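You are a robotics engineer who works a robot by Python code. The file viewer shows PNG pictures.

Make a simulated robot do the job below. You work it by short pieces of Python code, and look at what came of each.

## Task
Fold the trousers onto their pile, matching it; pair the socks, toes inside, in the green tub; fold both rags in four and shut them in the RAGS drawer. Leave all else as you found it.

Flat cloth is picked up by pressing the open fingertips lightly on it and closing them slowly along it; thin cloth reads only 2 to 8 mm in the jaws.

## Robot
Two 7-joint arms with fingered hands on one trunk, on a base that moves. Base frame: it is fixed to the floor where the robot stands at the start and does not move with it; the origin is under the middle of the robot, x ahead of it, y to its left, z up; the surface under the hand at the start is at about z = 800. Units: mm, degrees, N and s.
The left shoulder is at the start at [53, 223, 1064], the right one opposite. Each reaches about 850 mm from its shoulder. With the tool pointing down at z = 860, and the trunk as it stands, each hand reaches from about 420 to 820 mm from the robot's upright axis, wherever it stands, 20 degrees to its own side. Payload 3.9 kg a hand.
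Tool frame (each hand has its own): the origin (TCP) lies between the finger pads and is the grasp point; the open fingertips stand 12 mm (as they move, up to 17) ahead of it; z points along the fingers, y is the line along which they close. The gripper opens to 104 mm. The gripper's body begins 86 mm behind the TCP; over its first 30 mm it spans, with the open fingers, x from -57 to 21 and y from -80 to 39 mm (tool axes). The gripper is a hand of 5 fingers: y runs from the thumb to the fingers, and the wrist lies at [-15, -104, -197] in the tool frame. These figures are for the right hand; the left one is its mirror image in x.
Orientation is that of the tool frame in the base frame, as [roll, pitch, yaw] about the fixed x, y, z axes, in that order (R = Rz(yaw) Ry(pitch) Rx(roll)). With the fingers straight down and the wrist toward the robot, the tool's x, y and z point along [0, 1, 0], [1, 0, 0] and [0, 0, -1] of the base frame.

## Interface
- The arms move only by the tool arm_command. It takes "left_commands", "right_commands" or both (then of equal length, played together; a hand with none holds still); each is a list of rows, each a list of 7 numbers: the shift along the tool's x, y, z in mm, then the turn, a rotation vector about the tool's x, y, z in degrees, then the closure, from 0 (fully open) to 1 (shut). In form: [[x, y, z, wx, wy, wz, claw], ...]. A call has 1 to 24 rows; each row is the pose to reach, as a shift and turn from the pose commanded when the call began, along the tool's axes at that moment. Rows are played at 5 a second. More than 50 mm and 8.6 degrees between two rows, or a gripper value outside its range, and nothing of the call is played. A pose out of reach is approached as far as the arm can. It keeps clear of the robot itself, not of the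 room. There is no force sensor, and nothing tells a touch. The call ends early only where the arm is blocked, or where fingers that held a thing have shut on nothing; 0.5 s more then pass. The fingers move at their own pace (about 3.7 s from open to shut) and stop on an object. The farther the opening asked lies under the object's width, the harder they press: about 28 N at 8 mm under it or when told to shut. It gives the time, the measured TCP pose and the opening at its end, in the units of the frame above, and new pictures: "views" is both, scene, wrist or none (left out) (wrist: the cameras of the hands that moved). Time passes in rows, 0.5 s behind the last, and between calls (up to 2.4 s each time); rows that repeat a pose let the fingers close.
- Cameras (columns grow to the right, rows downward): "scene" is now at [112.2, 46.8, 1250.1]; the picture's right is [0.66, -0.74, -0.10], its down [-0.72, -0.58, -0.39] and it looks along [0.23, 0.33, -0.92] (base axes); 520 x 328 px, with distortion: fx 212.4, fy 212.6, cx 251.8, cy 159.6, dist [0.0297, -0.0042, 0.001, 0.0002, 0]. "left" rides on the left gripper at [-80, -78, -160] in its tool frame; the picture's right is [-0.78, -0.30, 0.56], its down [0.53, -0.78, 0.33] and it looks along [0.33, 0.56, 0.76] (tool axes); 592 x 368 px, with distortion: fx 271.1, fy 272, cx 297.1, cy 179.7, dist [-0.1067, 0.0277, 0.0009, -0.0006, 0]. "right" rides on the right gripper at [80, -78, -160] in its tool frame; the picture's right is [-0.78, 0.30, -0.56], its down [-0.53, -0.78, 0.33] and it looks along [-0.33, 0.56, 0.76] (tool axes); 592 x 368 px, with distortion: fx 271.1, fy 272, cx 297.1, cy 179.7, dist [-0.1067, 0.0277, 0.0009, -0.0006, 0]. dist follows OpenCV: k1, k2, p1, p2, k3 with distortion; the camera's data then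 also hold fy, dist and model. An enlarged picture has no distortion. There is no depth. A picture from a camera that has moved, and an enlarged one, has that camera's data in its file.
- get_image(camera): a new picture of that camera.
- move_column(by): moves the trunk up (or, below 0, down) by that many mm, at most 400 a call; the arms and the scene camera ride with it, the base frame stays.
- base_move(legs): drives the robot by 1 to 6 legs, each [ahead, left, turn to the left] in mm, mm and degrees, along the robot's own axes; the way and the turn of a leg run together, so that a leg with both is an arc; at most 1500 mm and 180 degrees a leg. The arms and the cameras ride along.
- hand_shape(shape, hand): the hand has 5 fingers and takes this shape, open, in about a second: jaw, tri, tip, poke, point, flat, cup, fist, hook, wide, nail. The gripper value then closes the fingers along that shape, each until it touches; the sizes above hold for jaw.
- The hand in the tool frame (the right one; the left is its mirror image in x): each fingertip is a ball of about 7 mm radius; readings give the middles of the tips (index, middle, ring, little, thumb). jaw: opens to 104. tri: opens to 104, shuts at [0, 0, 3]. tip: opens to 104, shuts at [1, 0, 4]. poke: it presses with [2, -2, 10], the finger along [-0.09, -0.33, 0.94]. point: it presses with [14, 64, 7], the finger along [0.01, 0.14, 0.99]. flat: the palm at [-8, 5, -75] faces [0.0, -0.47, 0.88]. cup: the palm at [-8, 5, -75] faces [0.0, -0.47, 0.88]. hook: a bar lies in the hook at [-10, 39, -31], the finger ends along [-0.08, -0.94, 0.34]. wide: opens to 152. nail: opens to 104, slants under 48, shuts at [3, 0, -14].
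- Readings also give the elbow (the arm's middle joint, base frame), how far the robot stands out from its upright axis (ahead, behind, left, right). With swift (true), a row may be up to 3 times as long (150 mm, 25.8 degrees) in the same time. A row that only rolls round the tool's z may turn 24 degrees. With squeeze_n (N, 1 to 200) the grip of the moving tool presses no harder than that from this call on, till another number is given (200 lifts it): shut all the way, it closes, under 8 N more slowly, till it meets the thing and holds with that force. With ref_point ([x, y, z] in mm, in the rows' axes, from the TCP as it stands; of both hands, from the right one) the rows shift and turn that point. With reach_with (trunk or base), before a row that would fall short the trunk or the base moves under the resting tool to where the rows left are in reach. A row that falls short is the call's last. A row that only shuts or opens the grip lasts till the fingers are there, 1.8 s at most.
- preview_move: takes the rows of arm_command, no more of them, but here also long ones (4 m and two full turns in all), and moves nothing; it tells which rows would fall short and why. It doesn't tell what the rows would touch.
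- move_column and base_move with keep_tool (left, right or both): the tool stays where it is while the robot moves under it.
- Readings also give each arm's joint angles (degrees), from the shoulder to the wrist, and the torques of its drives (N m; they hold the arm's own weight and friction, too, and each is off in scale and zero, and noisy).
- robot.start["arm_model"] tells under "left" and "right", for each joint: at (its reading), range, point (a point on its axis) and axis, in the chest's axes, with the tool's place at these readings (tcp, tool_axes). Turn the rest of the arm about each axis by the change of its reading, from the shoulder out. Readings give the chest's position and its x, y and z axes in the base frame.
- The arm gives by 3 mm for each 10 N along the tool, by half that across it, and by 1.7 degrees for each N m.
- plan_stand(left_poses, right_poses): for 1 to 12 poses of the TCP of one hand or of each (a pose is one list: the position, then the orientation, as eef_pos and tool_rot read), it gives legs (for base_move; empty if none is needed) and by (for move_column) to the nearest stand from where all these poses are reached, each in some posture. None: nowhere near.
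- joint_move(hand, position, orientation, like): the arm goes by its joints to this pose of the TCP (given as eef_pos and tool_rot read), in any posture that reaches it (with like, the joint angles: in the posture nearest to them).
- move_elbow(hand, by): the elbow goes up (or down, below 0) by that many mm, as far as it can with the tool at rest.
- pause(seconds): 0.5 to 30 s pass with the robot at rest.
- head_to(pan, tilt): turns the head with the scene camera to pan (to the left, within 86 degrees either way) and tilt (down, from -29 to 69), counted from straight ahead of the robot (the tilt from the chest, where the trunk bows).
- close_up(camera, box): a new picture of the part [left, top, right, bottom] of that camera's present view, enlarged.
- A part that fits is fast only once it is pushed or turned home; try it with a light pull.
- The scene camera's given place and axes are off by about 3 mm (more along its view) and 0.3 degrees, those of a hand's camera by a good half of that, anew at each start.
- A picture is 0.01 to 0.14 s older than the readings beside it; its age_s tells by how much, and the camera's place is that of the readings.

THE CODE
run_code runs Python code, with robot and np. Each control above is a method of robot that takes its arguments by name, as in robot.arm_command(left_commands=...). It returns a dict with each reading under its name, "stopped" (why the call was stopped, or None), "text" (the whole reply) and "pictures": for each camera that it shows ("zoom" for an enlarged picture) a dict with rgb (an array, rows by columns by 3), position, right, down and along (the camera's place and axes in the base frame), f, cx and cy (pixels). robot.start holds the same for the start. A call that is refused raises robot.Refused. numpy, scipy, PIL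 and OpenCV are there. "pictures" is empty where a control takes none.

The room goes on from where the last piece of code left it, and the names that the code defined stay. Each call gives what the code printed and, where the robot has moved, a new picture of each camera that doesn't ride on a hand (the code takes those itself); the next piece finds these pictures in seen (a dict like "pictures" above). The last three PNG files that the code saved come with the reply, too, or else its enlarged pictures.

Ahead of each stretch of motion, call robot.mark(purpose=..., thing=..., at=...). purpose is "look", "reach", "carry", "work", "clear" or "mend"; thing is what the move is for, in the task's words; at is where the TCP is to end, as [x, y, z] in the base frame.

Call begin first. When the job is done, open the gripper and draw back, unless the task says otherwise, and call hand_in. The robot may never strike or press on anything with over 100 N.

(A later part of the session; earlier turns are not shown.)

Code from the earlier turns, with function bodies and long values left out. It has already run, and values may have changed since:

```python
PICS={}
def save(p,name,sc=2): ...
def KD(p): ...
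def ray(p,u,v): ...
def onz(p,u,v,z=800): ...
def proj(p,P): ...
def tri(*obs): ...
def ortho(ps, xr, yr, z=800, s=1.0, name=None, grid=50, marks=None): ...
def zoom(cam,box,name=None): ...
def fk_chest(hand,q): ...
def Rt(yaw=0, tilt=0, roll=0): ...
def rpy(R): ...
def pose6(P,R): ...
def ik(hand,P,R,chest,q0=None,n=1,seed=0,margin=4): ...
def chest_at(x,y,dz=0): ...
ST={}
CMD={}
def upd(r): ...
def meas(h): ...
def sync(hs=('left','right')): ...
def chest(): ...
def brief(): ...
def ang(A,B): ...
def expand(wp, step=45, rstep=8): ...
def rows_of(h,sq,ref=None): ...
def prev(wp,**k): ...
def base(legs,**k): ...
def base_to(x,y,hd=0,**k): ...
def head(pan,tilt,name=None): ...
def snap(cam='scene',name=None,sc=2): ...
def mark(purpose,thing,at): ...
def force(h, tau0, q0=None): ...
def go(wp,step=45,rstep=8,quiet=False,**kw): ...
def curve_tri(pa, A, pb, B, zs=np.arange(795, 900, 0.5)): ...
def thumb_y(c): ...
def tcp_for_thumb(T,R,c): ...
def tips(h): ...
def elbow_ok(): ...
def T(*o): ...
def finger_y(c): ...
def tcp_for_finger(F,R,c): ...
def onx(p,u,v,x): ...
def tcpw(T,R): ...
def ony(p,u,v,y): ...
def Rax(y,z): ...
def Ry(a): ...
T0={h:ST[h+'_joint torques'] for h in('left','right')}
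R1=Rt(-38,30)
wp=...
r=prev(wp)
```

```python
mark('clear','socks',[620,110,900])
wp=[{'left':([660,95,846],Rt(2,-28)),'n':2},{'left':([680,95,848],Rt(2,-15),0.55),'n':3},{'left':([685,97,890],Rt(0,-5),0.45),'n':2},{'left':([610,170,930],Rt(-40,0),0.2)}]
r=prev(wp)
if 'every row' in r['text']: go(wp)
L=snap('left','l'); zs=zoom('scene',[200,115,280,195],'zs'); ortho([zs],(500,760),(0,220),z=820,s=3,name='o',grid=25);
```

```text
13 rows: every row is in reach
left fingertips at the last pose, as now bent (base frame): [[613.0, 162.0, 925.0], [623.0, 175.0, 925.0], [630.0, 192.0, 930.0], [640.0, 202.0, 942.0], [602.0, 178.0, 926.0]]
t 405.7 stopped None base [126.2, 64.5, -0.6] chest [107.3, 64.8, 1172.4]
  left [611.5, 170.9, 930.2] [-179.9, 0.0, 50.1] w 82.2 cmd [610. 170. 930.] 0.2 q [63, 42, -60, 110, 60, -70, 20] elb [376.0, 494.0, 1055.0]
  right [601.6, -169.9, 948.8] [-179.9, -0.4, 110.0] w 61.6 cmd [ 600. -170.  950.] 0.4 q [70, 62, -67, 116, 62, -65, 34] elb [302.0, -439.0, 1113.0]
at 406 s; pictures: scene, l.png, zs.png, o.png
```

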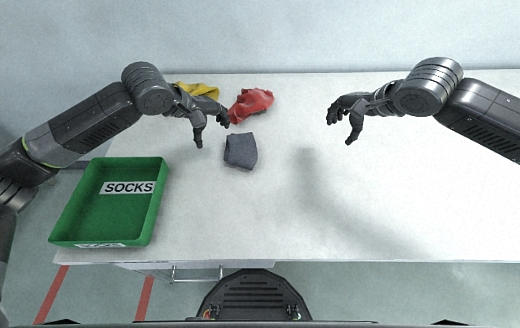

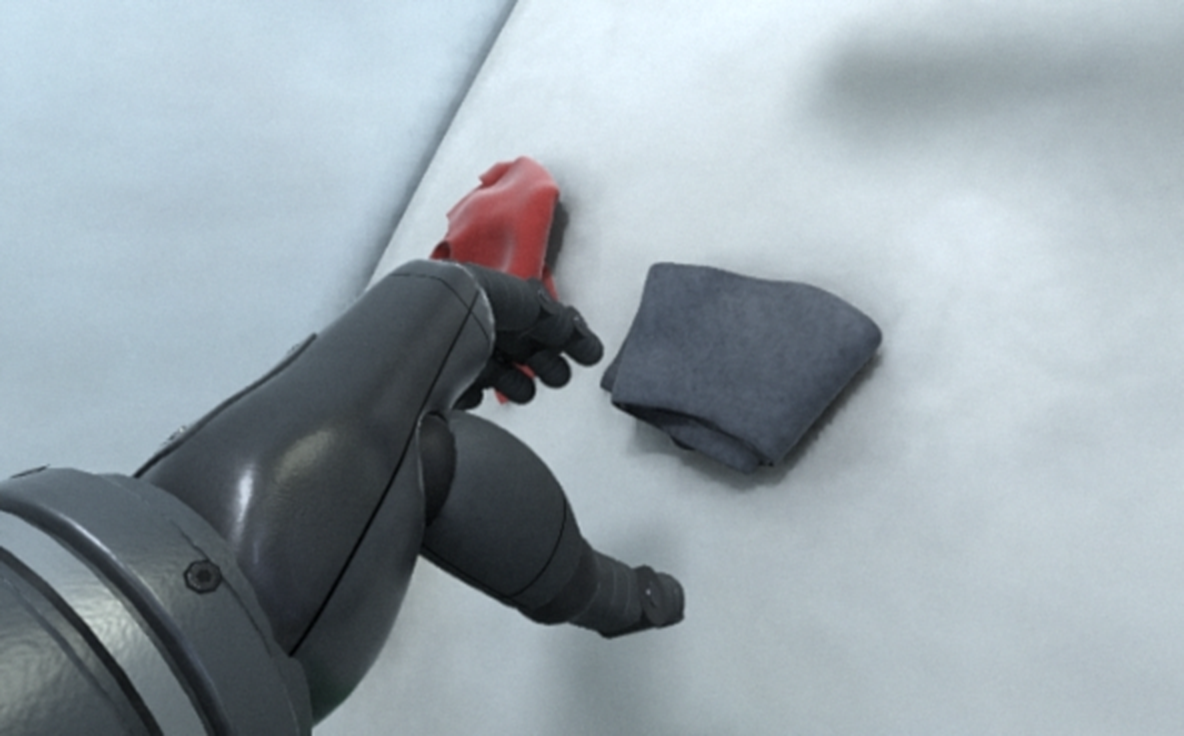

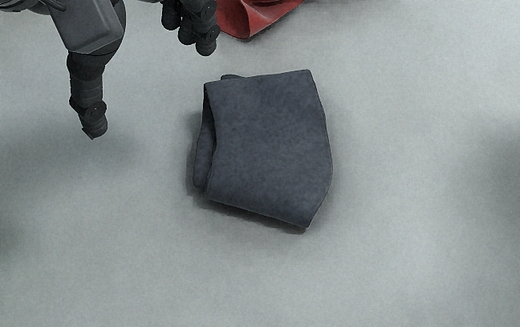

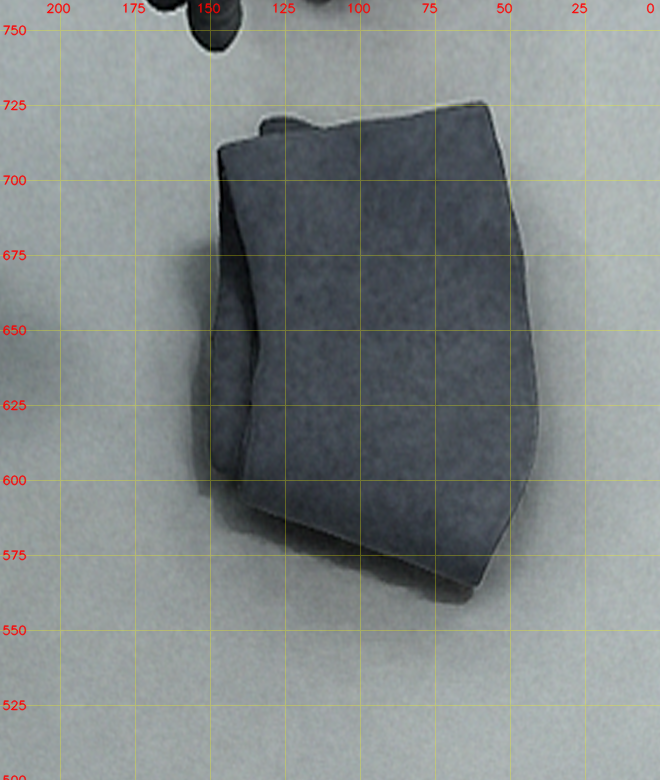

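```python
upd(robot.hand_shape(shape='wide',hand='left')); CMD['left'][2]=0.0
RL=Rt(-90)
mark('reach','paired socks',[638,95,812])
wp=[{'left':([638,98,875],RL,0.17)},{'left':([638,95,825],),'n':3}]
r=prev(wp)
if 'every row' in r['text']: go(wp)
T0['left']=ST['left_joint torques']; print(tips('left'))
zl=zoom('left',[180,90,480,368],'zl')
```

```text
10 rows: every row is in reach
left fingertips at the last pose, as now bent (base frame): [[633.0, 14.0, 839.0], [650.0, 14.0, 837.0], [667.0, 16.0, 839.0], [684.0, 21.0, 859.0], [639.0, 179.0, 839.0]]
t 409.1 stopped None base [126.2, 64.5, -0.6] chest [107.8, 64.3, 1172.1]
  left [638.9, 95.6, 824.9] [180.0, 0.2, 0.0] w 127.7 cmd [638.  95. 825.] 0.17 q [62, 23, -65, 72, 88, -68, -52] elb [420.0, 396.0, 1022.0]
  right [601.5, -170.4, 948.8] [-179.9, -0.4, 110.0] w 61.6 cmd [ 600. -170.  950.] 0.4 q [70, 62, -67, 116, 62, -65, 34] elb [301.0, -440.0, 1113.0]
[[633.6  27.2 828.5]
 [649.9  25.5 828. ]
 [665.7  26.  831.6]
 [681.6  27.7 851.5]
 [638.1 166.7 830.4]]
at 409 s; pictures: scene, zl.png
```

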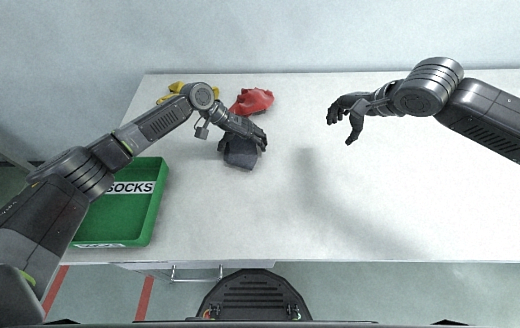

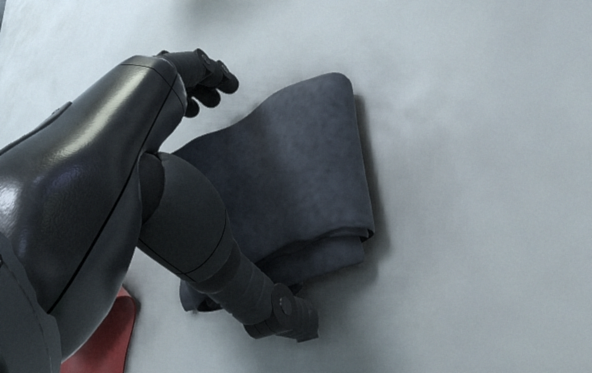

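```python
go([{'left':([638,95,810],None,0.2),'n':2},{'left':([638,95,811.5],None,0.36),'n':3},{'left':([638,95,811.5],None,0.80)},{'left':(None,None,0.80)}],squeeze_n=8)
print(force('left',T0['left']).round(1),tips('left'))
zl=zoom('left',[180,90,480,368],'zl'); zs=zoom('scene',[200,115,280,195],'zs'); snap('right','r');
```

```text
t 411.7 stopped None base [126.2, 64.5, -0.6] chest [107.4, 64.3, 1172.2]
  left [638.5, 95.2, 812.2] [179.9, 0.2, 0.1] w 94.1 cmd [638.   95.  811.5] 0.8 q [61, 22, -65, 71, 88, -67, -53] elb [418.0, 393.0, 1016.0]
  right [601.3, -170.3, 948.9] [-179.9, -0.4, 110.0] w 61.6 cmd [ 600. -170.  950.] 0.4 q [70, 62, -67, 116, 62, -65, 34] elb [302.0, -440.0, 1113.0]
[0.8 0.1 0.8] [[632.3  46.1 808.4]
 [648.9  43.2 808.5]
 [664.7  45.7 812.4]
 [680.9  44.7 827.2]
 [638.9 139.6 807.2]]
at 412 s; pictures: scene, zl.png, zs.png, r.png
```

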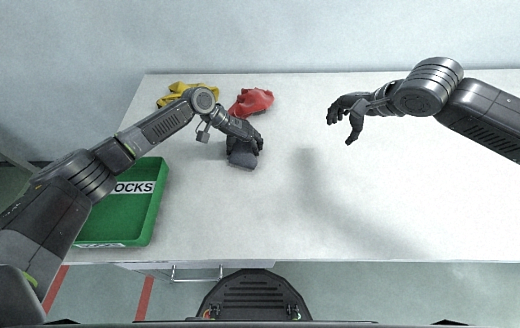

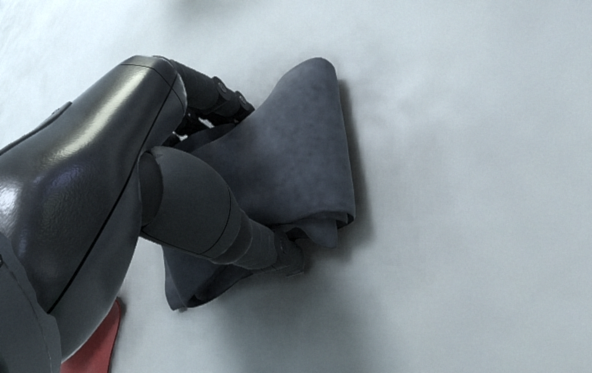

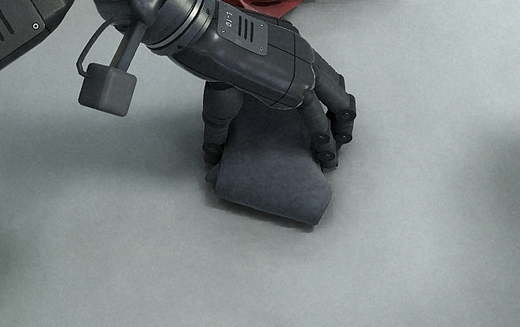

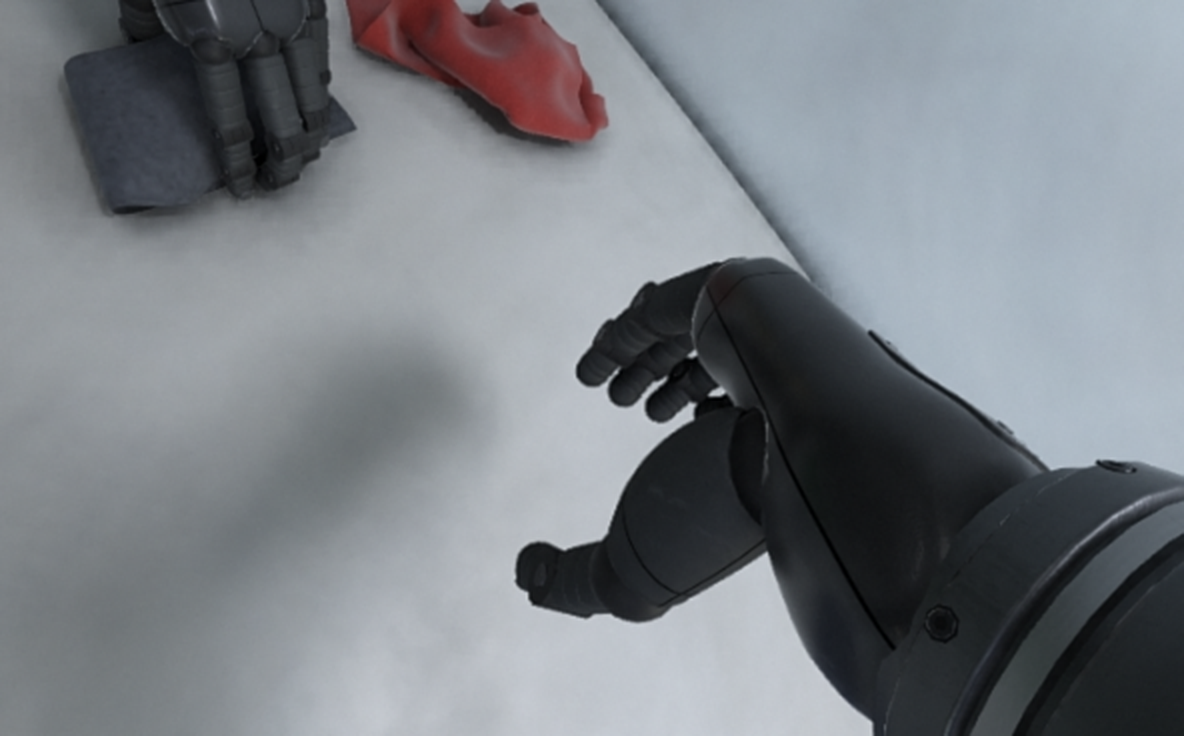

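```python
zl=zoom('left',[180,90,480,368],'zl'); zs=zoom('scene',[200,115,280,195],'zs')
print(robot.preview_move(left_commands=[[0,0,0,0,0,0,0.8]])['text'])
```

```text
every row is in reach
left fingertips at the last pose, as now bent (base frame): [[633.0, 47.0, 805.0], [650.0, 45.0, 807.0], [666.0, 47.0, 811.0], [682.0, 48.0, 826.0], [639.0, 140.0, 806.0]]
at 412 s; pictures: scene, zl.png, zs.png
```

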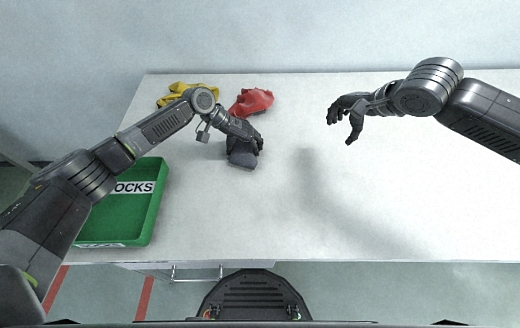

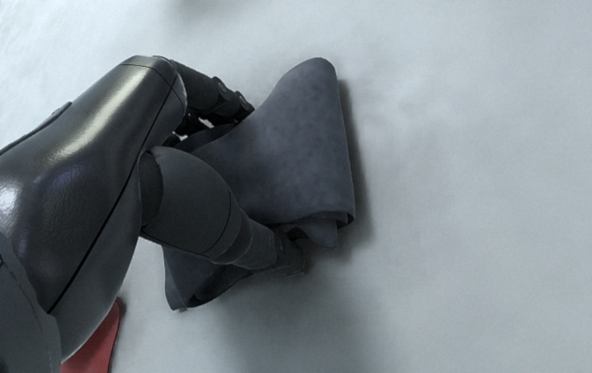

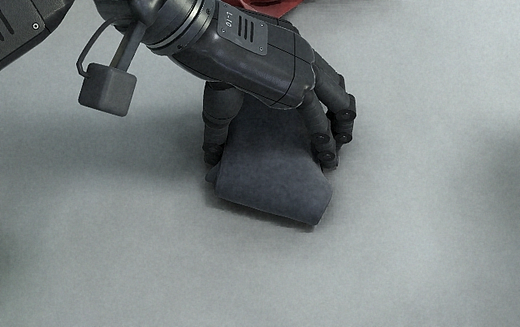

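```python
go([{'left':([638,95,811.5],None,0.72)},{'left':(None,None,0.72)}],squeeze_n=16)
print(force('left',T0['left']).round(1),tips('left'))
zl=zoom('left',[180,90,480,368],'zl'); zs=zoom('scene',[200,115,280,195],'zs')
```

```text
t 413.0 stopped None base [126.2, 64.5, -0.7] chest [107.4, 64.3, 1172.1]
  left [639.2, 95.8, 812.8] [-179.9, 0.2, 0.1] w 56.0 cmd [638.   95.  811.5] 0.72 q [61, 22, -65, 71, 88, -67, -53] elb [419.0, 393.0, 1017.0]
  right [601.5, -170.2, 948.6] [-179.9, -0.4, 110.0] w 61.6 cmd [ 600. -170.  950.] 0.4 q [70, 62, -67, 116, 62, -65, 34] elb [302.0, -439.0, 1113.0]
[ 1.3 -0.1  2.3] [[633.   57.8 807.2]
 [650.   54.3 810. ]
 [666.7  51.1 813. ]
 [681.   50.5 826.4]
 [637.9 120.3 809.2]]
at 414 s; pictures: scene, zl.png, zs.png
```

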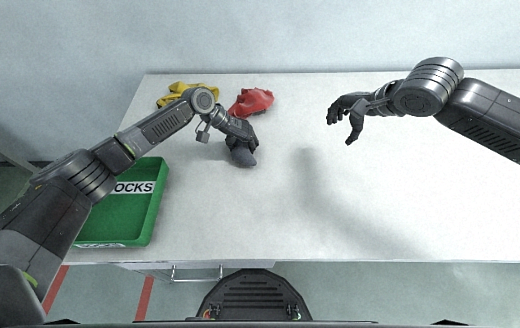

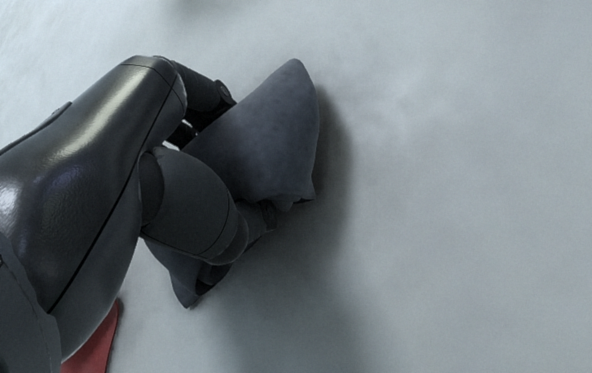

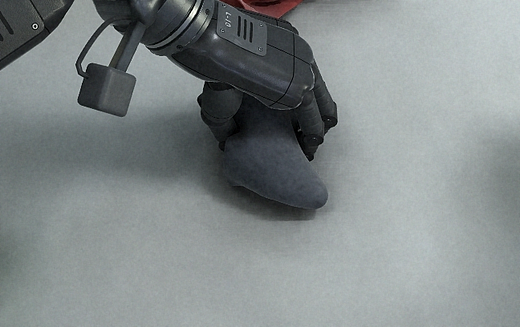

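```python
mark('carry','paired socks to the green tub',[465,435,822])
go([{'left':([634,100,845],),'n':3},{'left':([620,125,900],),'n':3}])
zl=zoom('left',[180,90,480,368],'zl'); zs=zoom('scene',[180,105,280,195],'zs'); snap('right','r');
```

```text
t 415.9 stopped None base [126.2, 64.5, -0.6] chest [107.6, 64.6, 1172.1]
  left [621.1, 126.3, 899.7] [179.9, 0.2, 0.1] w 28.3 cmd [620. 125. 900.] 0.72 q [65, 30, -61, 84, 91, -74, -45] elb [415.0, 434.0, 1047.0]
  right [601.4, -170.2, 948.8] [-179.9, -0.4, 110.0] w 61.6 cmd [ 600. -170.  950.] 0.4 q [70, 62, -67, 116, 62, -65, 34] elb [301.0, -440.0, 1113.0]
at 417 s; pictures: scene, zl.png, zs.png, r.png
```

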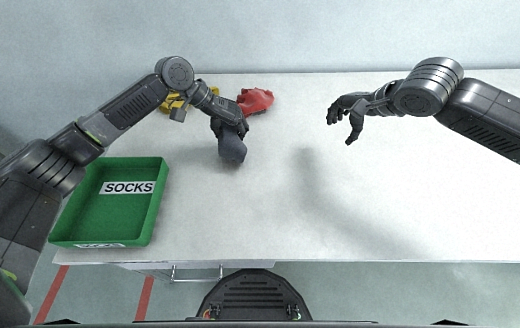

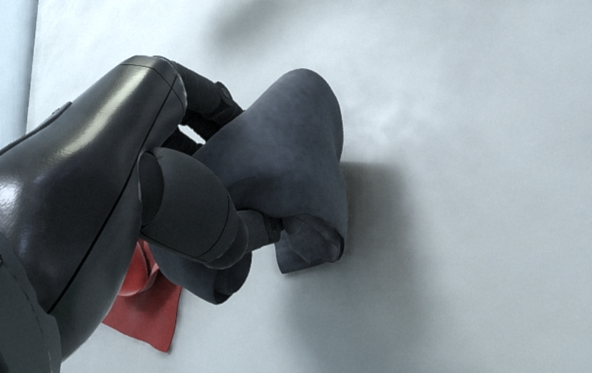

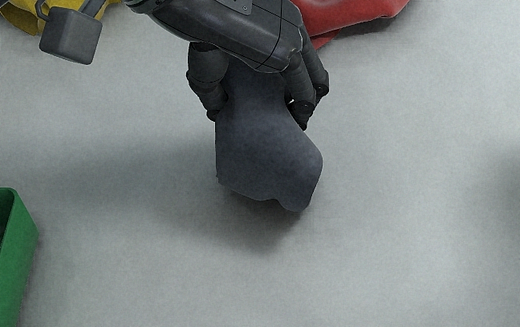

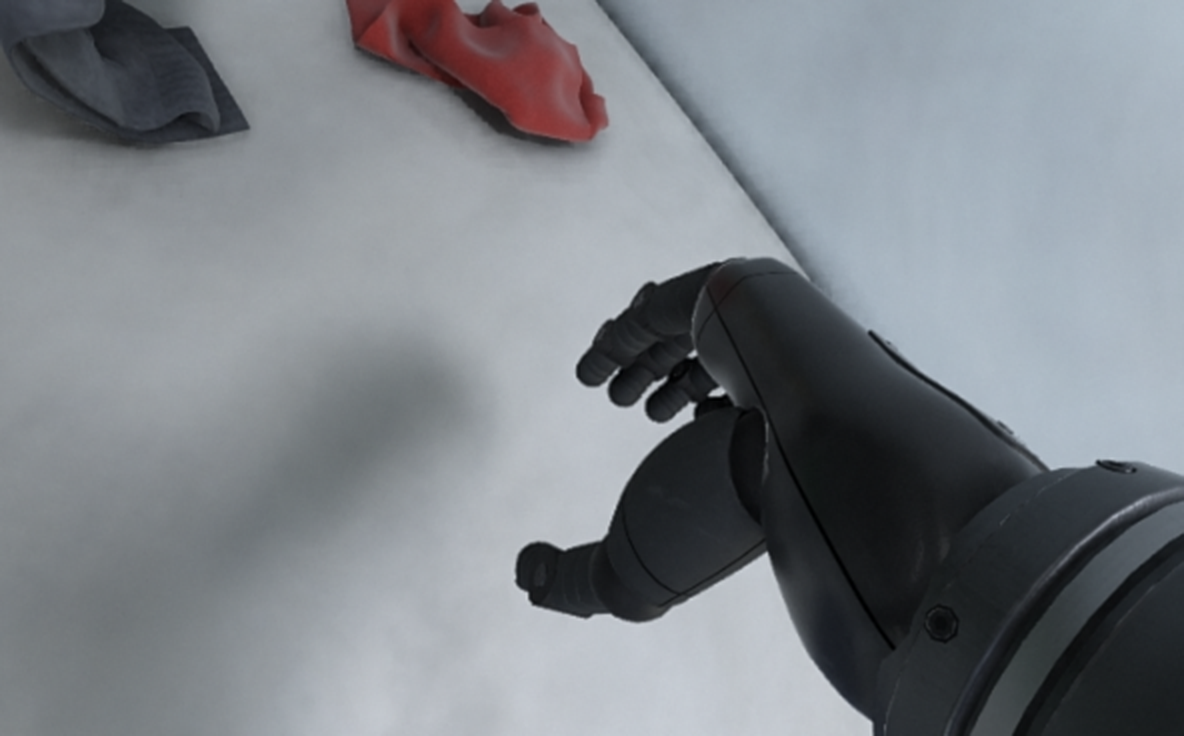

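```python
S=snap('scene'); print([onz(S,*uv,858).round() for uv in[(92,158),(166,157),(146,241),(49,239)]])
wp=[{'left':([610,150,990],None,0.8),'step':30},{'left':([600,260,1030],),'step':30},{'left':([600,428,1030],),'step':30}]
r=prev(wp)
if 'every row' in r['text']: go(wp)
head(20,52)
snap('scene','s'); zl=zoom('left',[180,90,480,368],'zl')
```

```text
[array([590., 532., 858.]), array([591., 316., 858.]), array([350., 308., 858.]), array([360., 530., 858.])]
14 rows: every row is in reach
left fingertips at the last pose, as now bent (base frame): [[595.0, 407.0, 1026.0], [612.0, 408.0, 1027.0], [628.0, 413.0, 1029.0], [644.0, 410.0, 1042.0], [601.0, 450.0, 1027.0]]
t 420.5 stopped None base [126.2, 64.5, -0.6] chest [107.5, 65.9, 1171.4]
  left [601.6, 428.4, 1029.4] [179.9, 0.2, 0.1] w 28.3 cmd [ 600.  428. 1030.] 0.8 q [74, 58, -49, 73, 110, -102, -70] elb [332.0, 557.0, 1125.0]
  right [601.6, -169.0, 949.1] [-179.9, -0.3, 110.0] w 61.6 cmd [ 600. -170.  950.] 0.4 q [70, 62, -67, 116, 62, -66, 34] elb [302.0, -440.0, 1112.0]
at 423 s; pictures: scene, s.png, zl.png
```

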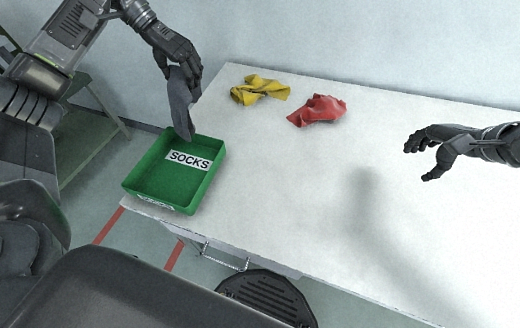

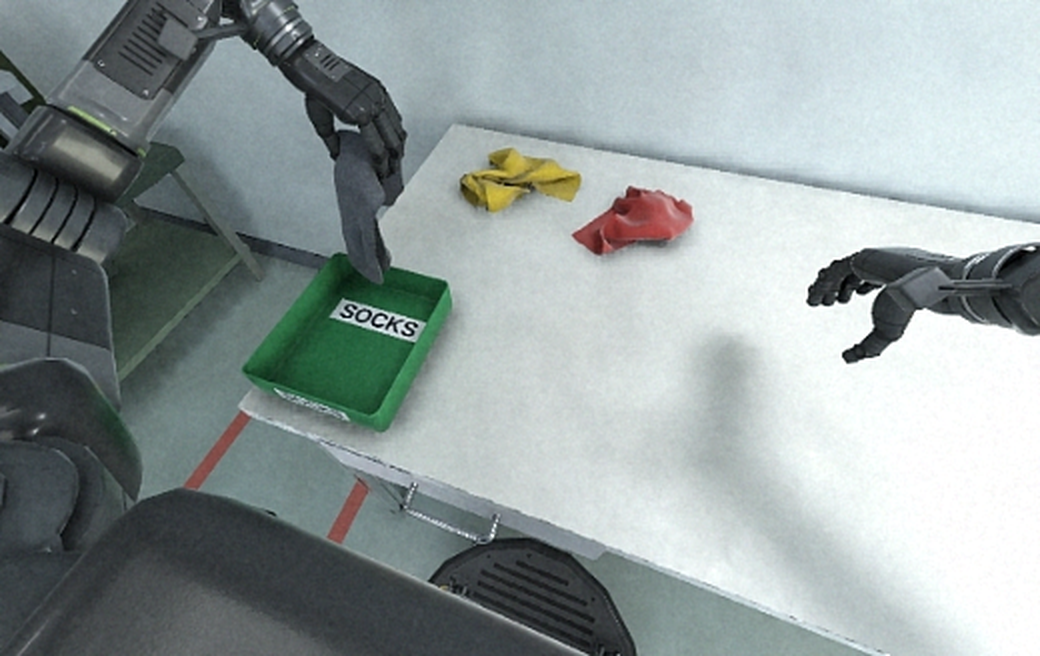

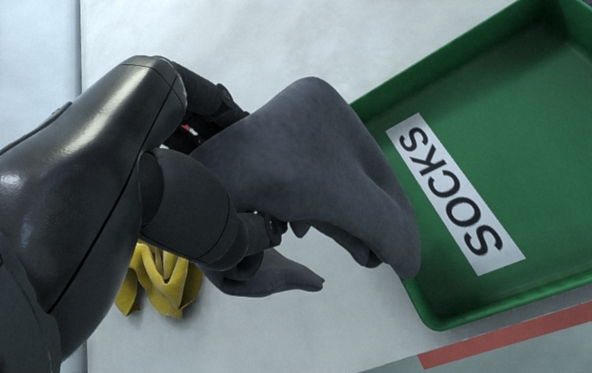

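```python
zs=zoom('scene',[145,50,235,155],'zs'); L=snap('left','l')
o,d=ray(PICS['s'],190,140)
for z in(840,860,880,900): P=onz(PICS['s'],190,140,z); print(P.round(),proj(zl,P).round())
```

```text
[575. 444. 840.] [392. 220.]
[561. 430. 860.] [393. 198.]
[547. 417. 880.] [394. 173.]
[533. 404. 900.] [396. 146.]
at 423 s; pictures: zs.png, l.png
```

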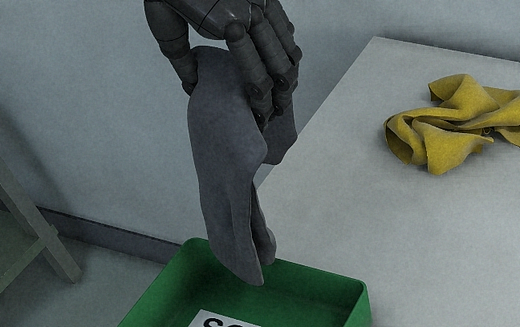

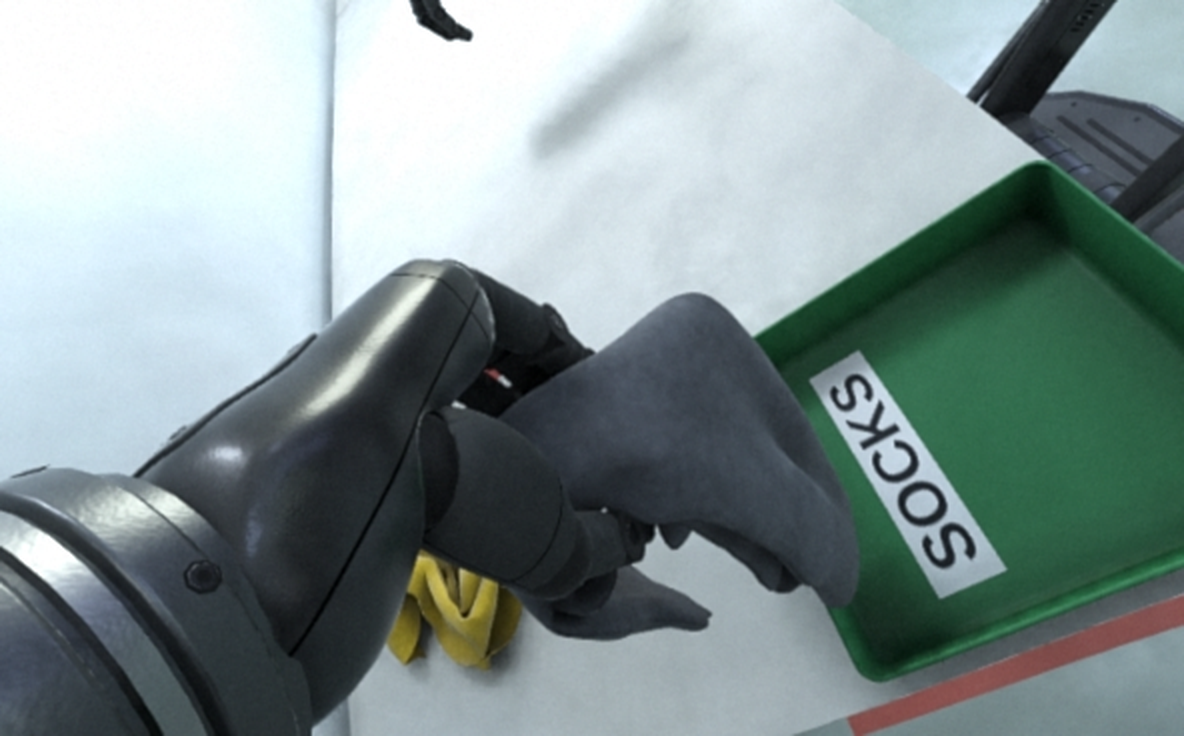

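```python
za=zoom('left',[240,230,440,350],'za'); zb=zoom('scene',[160,60,215,115],'zb'); L=PICS['l']
def epi(pa,u,v,pb,zs): 
    for z in zs: P=onz(pa,u,v,z); print(P.round(),proj(pb,P).round())
epi(L,355,310,zs,(930,950,970,990,1010)); print()
epi(L,422,302,zs,(840,860,880,900))
```

```text
[627. 480. 930.] [230. 175.]
[619. 482. 950.] [218. 164.]
[611. 484. 970.] [205. 151.]
[603. 486. 990.] [192. 139.]
[ 595.  488. 1010.] [177. 125.]

[583. 491. 840.] [224. 264.]
[580. 492. 860.] [216. 253.]
[576. 493. 880.] [207. 242.]
[573. 494. 900.] [198. 230.]
at 423 s; pictures: za.png, zb.png
```

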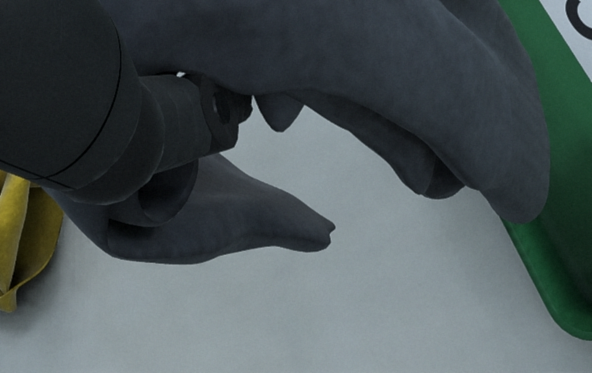

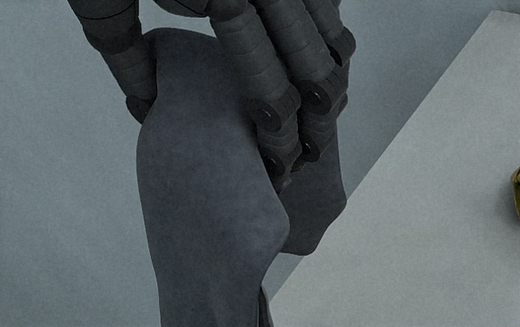

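```python
RLr=lambda a: Ry(-a)@Rt(-90)
wp=[{'left':([575,408,1065],RLr(65)),'step':25}]
r=prev(wp+[{'left':([570,405,1000],)},{'left':([436,405,873],)},{'left':([470,405,825],RLr(0))}])
if 'every row' in r['text']: go(wp)
zs=zoom('scene',[135,30,235,155],'zs'); L=snap('left','l'); S=snap('scene','s')
```

```text
25 rows: every row is in reach
left fingertips at the last pose, as now bent (base frame): [[465.0, 384.0, 821.0], [482.0, 384.0, 821.0], [498.0, 383.0, 824.0], [514.0, 381.0, 837.0], [471.0, 429.0, 822.0]]
t 425.9 stopped None base [126.2, 64.5, -0.6] chest [106.2, 66.1, 1171.3]
  left [576.6, 408.5, 1065.0] [179.8, -64.6, 0.1] w 28.3 cmd [ 575.  408. 1065.] 0.8 q [54, 101, -58, 122, 146, -20, -131] elb [122.0, 613.0, 1208.0]
  right [600.5, -168.9, 949.6] [-179.9, -0.3, 110.0] w 61.6 cmd [ 600. -170.  950.] 0.4 q [70, 62, -67, 116, 62, -66, 34] elb [302.0, -440.0, 1112.0]
at 426 s; pictures: scene, zs.png, l.png, s.png
```

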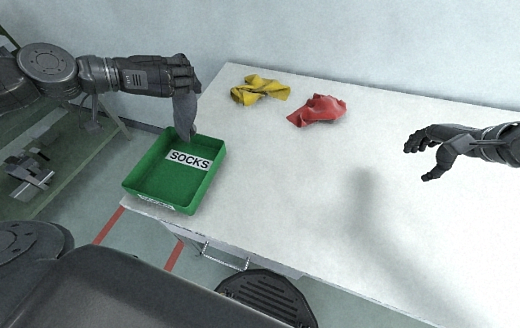

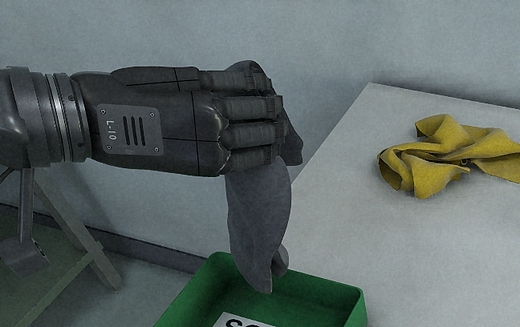

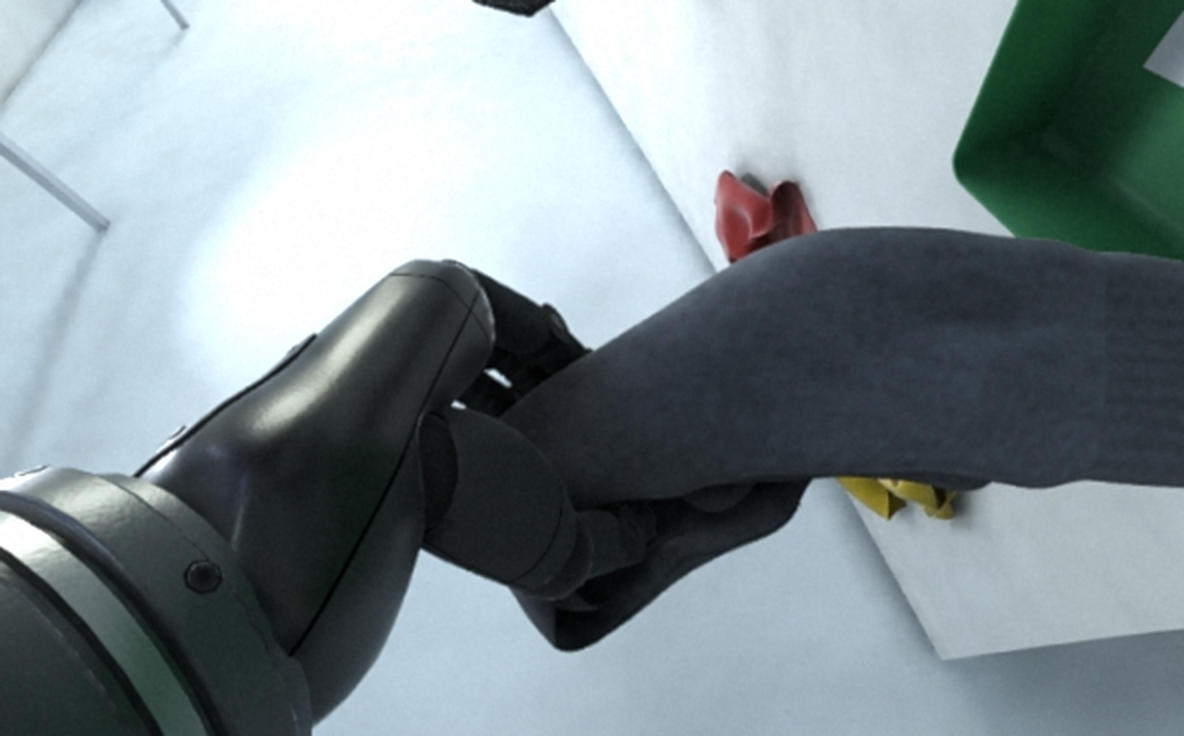

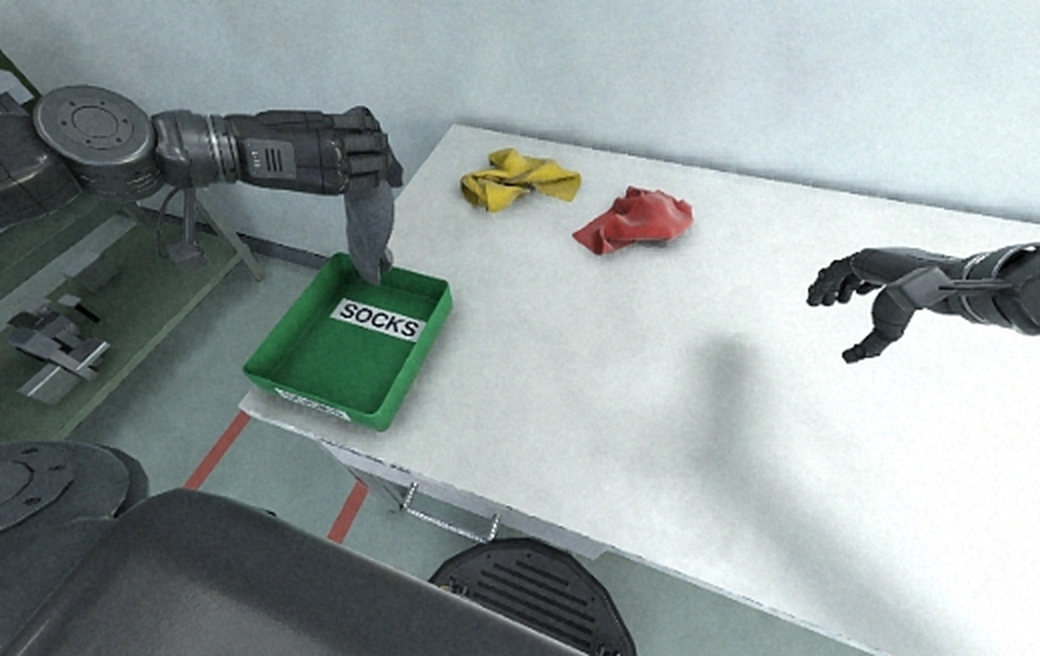

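```python
wp=[{'left':([553,402,1058],),'step':25},{'left':([545,402,1015],),'step':20},{'left':([490,402,965],),'step':20},{'left':([448,402,890],),'step':20}]
r=prev(wp)
if 'every row' in r['text']: go(wp)
zs=zoom('scene',[110,110,240,225],'zs'); L=snap('left','l');
```

```text
13 rows: every row is in reach
left fingertips at the last pose, as now bent (base frame): [[450.0, 381.0, 883.0], [457.0, 381.0, 898.0], [461.0, 380.0, 914.0], [456.0, 378.0, 934.0], [452.0, 426.0, 889.0]]
t 430.1 stopped None base [126.2, 64.5, -0.6] chest [105.0, 65.9, 1172.4]
  left [449.2, 403.2, 889.9] [179.8, -64.9, 0.2] w 28.3 cmd [448. 402. 890.] 0.8 q [120, 127, -145, 128, 130, -26, -155] elb [-9.0, 558.0, 1071.0]
  right [599.7, -169.1, 949.9] [-180.0, -0.3, 110.0] w 61.6 cmd [ 600. -170.  950.] 0.4 q [70, 62, -67, 116, 62, -65, 34] elb [302.0, -440.0, 1113.0]
at 430 s; pictures: scene, zs.png, l.png
```

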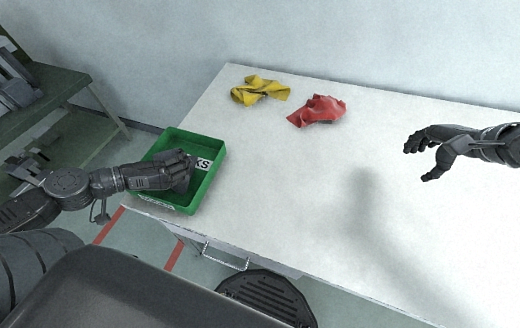

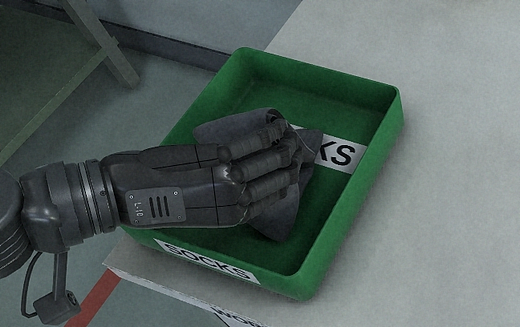

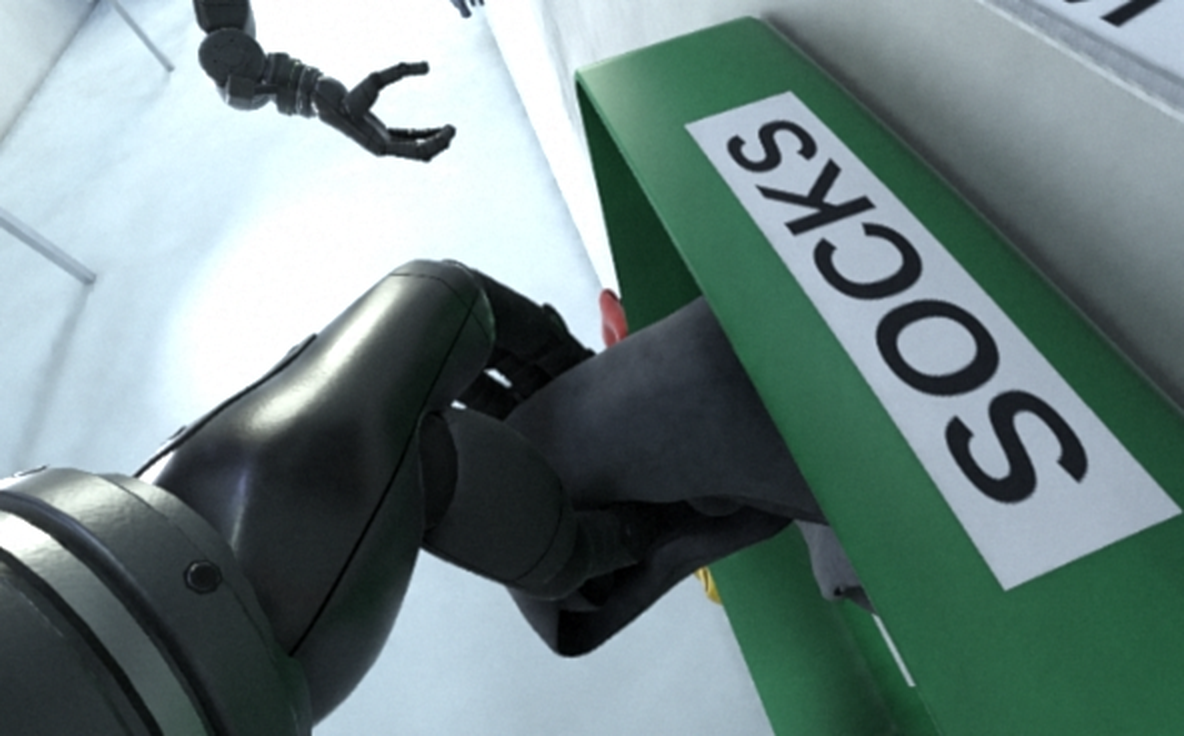

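```python
wp=[{'left':([428,404,870],RLr(63)),'n':3},{'left':([439,405,857],RLr(45)),'n':3}]
r=prev(wp)
if 'every row' in r['text']: go(wp)
zl=zoom('left',[220,150,500,368],'zl')
wp=[{'left':([453,405,840],RLr(20)),'n':4},{'left':([458,405,828],RLr(0)),'n':3}]
r=prev(wp)
if 'every row' in r['text']: go(wp)
zs=zoom('scene',[110,110,240,225],'zs'); L=snap('left','l');
```

```text
6 rows: every row is in reach
left fingertips at the last pose, as now bent (base frame): [[439.0, 384.0, 850.0], [451.0, 384.0, 862.0], [460.0, 383.0, 875.0], [462.0, 381.0, 896.0], [442.0, 429.0, 855.0]]
t 432.0 stopped None base [126.3, 64.5, -0.6] chest [105.7, 66.0, 1172.4]
  left [441.0, 406.0, 857.1] [-179.9, -44.9, -0.1] w 28.3 cmd [439. 405. 857.] 0.8 q [101, 110, -133, 126, 124, -22, -129] elb [57.0, 602.0, 1142.0]
  right [600.3, -169.0, 949.6] [-179.9, -0.3, 110.0] w 61.6 cmd [ 600. -170.  950.] 0.4 q [70, 62, -67, 116, 62, -65, 34] elb [302.0, -440.0, 1113.0]
7 rows: every row is in reach
left fingertips at the last pose, as now bent (base frame): [[453.0, 384.0, 824.0], [470.0, 384.0, 824.0], [486.0, 383.0, 827.0], [502.0, 381.0, 840.0], [459.0, 429.0, 825.0]]
t 434.0 stopped None base [126.3, 64.5, -0.6] chest [106.6, 66.0, 1172.4]
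  left [460.5, 405.6, 827.6] [179.8, 0.1, 0.1] w 28.3 cmd [458. 405. 828.] 0.8 q [92, 81, -116, 104, 125, -54, -87] elb [222.0, 608.0, 1162.0]
  right [601.0, -168.9, 949.3] [-179.9, -0.3, 110.0] w 61.6 cmd [ 600. -170.  950.] 0.4 q [70, 62, -67, 116, 62, -65, 34] elb [302.0, -440.0, 1113.0]
at 434 s; pictures: scene, zl.png, zs.png, l.png
```

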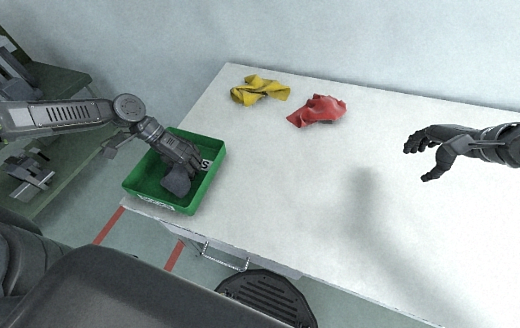

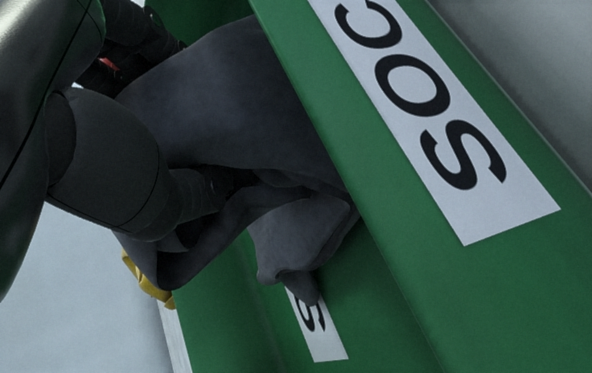

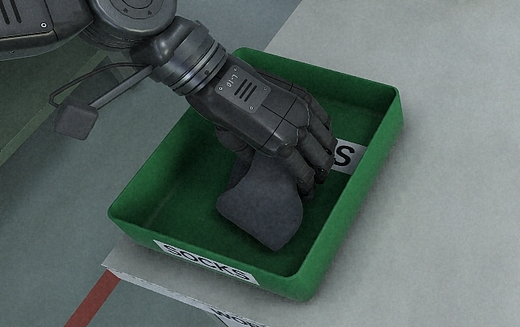

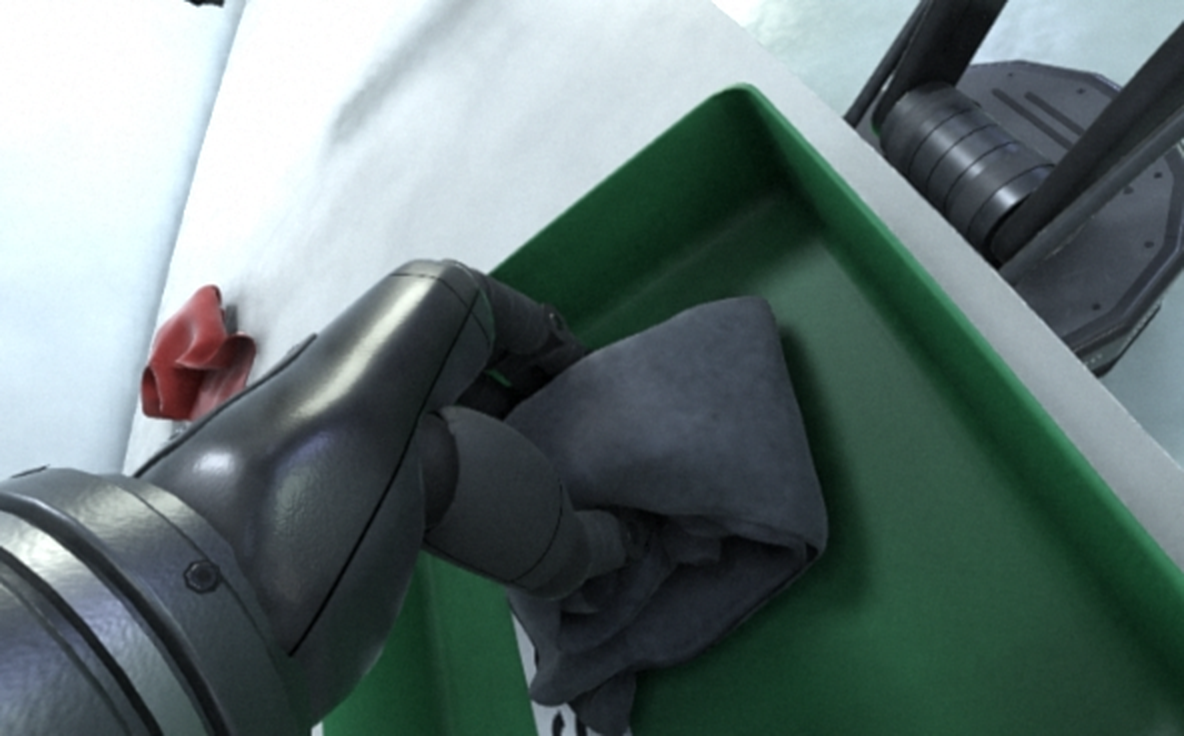

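```python
import inspect
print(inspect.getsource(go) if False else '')
print(brief() if callable(brief) else '')
p=snap('scene','s_a'); p2=snap('left','l_a')
```

```text
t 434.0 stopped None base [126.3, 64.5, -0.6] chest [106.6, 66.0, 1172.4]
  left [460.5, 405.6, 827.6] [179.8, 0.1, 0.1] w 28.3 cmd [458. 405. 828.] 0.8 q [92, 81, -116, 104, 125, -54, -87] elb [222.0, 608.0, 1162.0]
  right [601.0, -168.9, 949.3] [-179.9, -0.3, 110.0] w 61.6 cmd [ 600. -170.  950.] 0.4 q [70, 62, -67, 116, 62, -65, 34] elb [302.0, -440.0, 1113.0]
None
at 434 s; pictures: s_a.png, l_a.png
```

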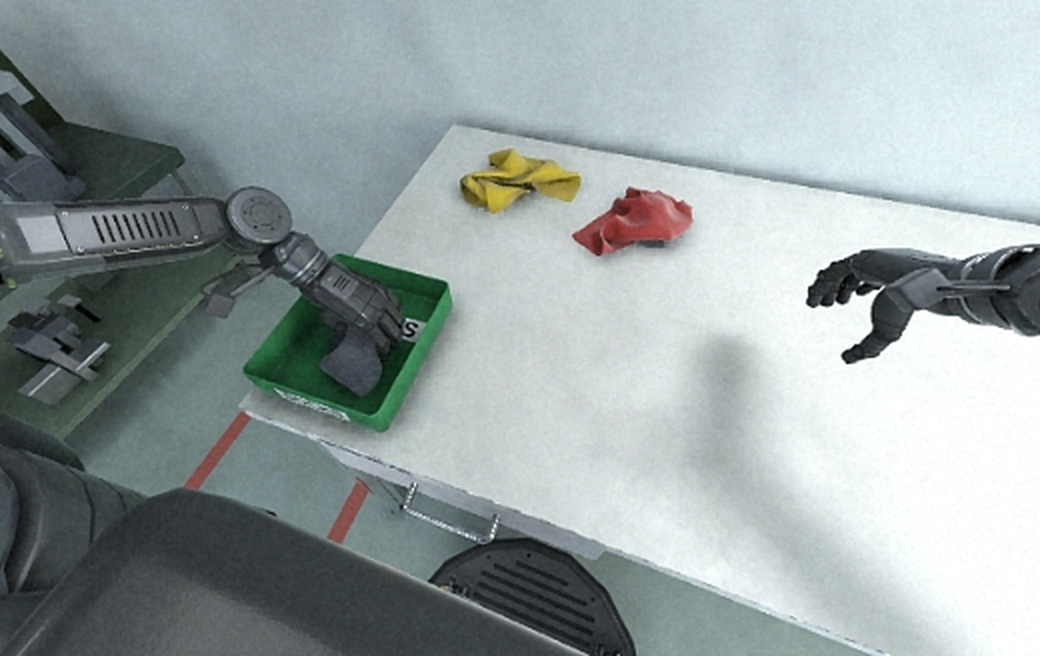

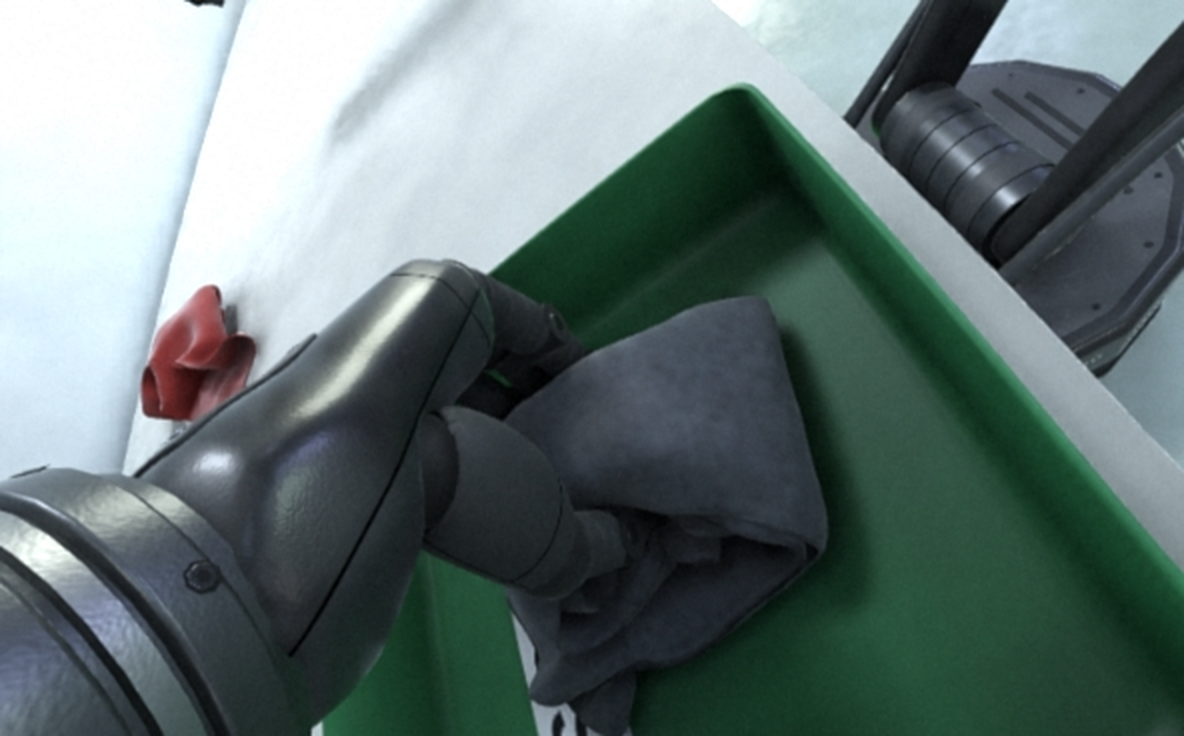

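```python
mark('clear','socks',[458,405,950])
R=Rt(-90)
r=go([{'left':([458,405,828],R,0.38),'n':1}])
brief()
p2=snap('left','l_a')
```

```text
t 435.9 stopped None base [126.2, 64.5, -0.6] chest [106.4, 66.1, 1172.4]
  left [459.3, 406.2, 828.0] [179.9, 0.0, 0.1] w 95.5 cmd [458. 405. 828.] 0.38 q [92, 81, -116, 104, 125, -54, -87] elb [221.0, 608.0, 1162.0]
  right [600.9, -168.9, 949.4] [-179.9, -0.3, 110.0] w 61.6 cmd [ 600. -170.  950.] 0.4 q [70, 62, -67, 116, 62, -65, 34] elb [302.0, -440.0, 1113.0]
t 435.9 stopped None base [126.2, 64.5, -0.6] chest [106.4, 66.1, 1172.4]
  left [459.3, 406.2, 828.0] [179.9, 0.0, 0.1] w 95.5 cmd [458. 405. 828.] 0.38 q [92, 81, -116, 104, 125, -54, -87] elb [221.0, 608.0, 1162.0]
  right [600.9, -168.9, 949.4] [-179.9, -0.3, 110.0] w 61.6 cmd [ 600. -170.  950.] 0.4 q [70, 62, -67, 116, 62, -65, 34] elb [302.0, -440.0, 1113.0]
at 436 s; pictures: scene, l_a.png
```

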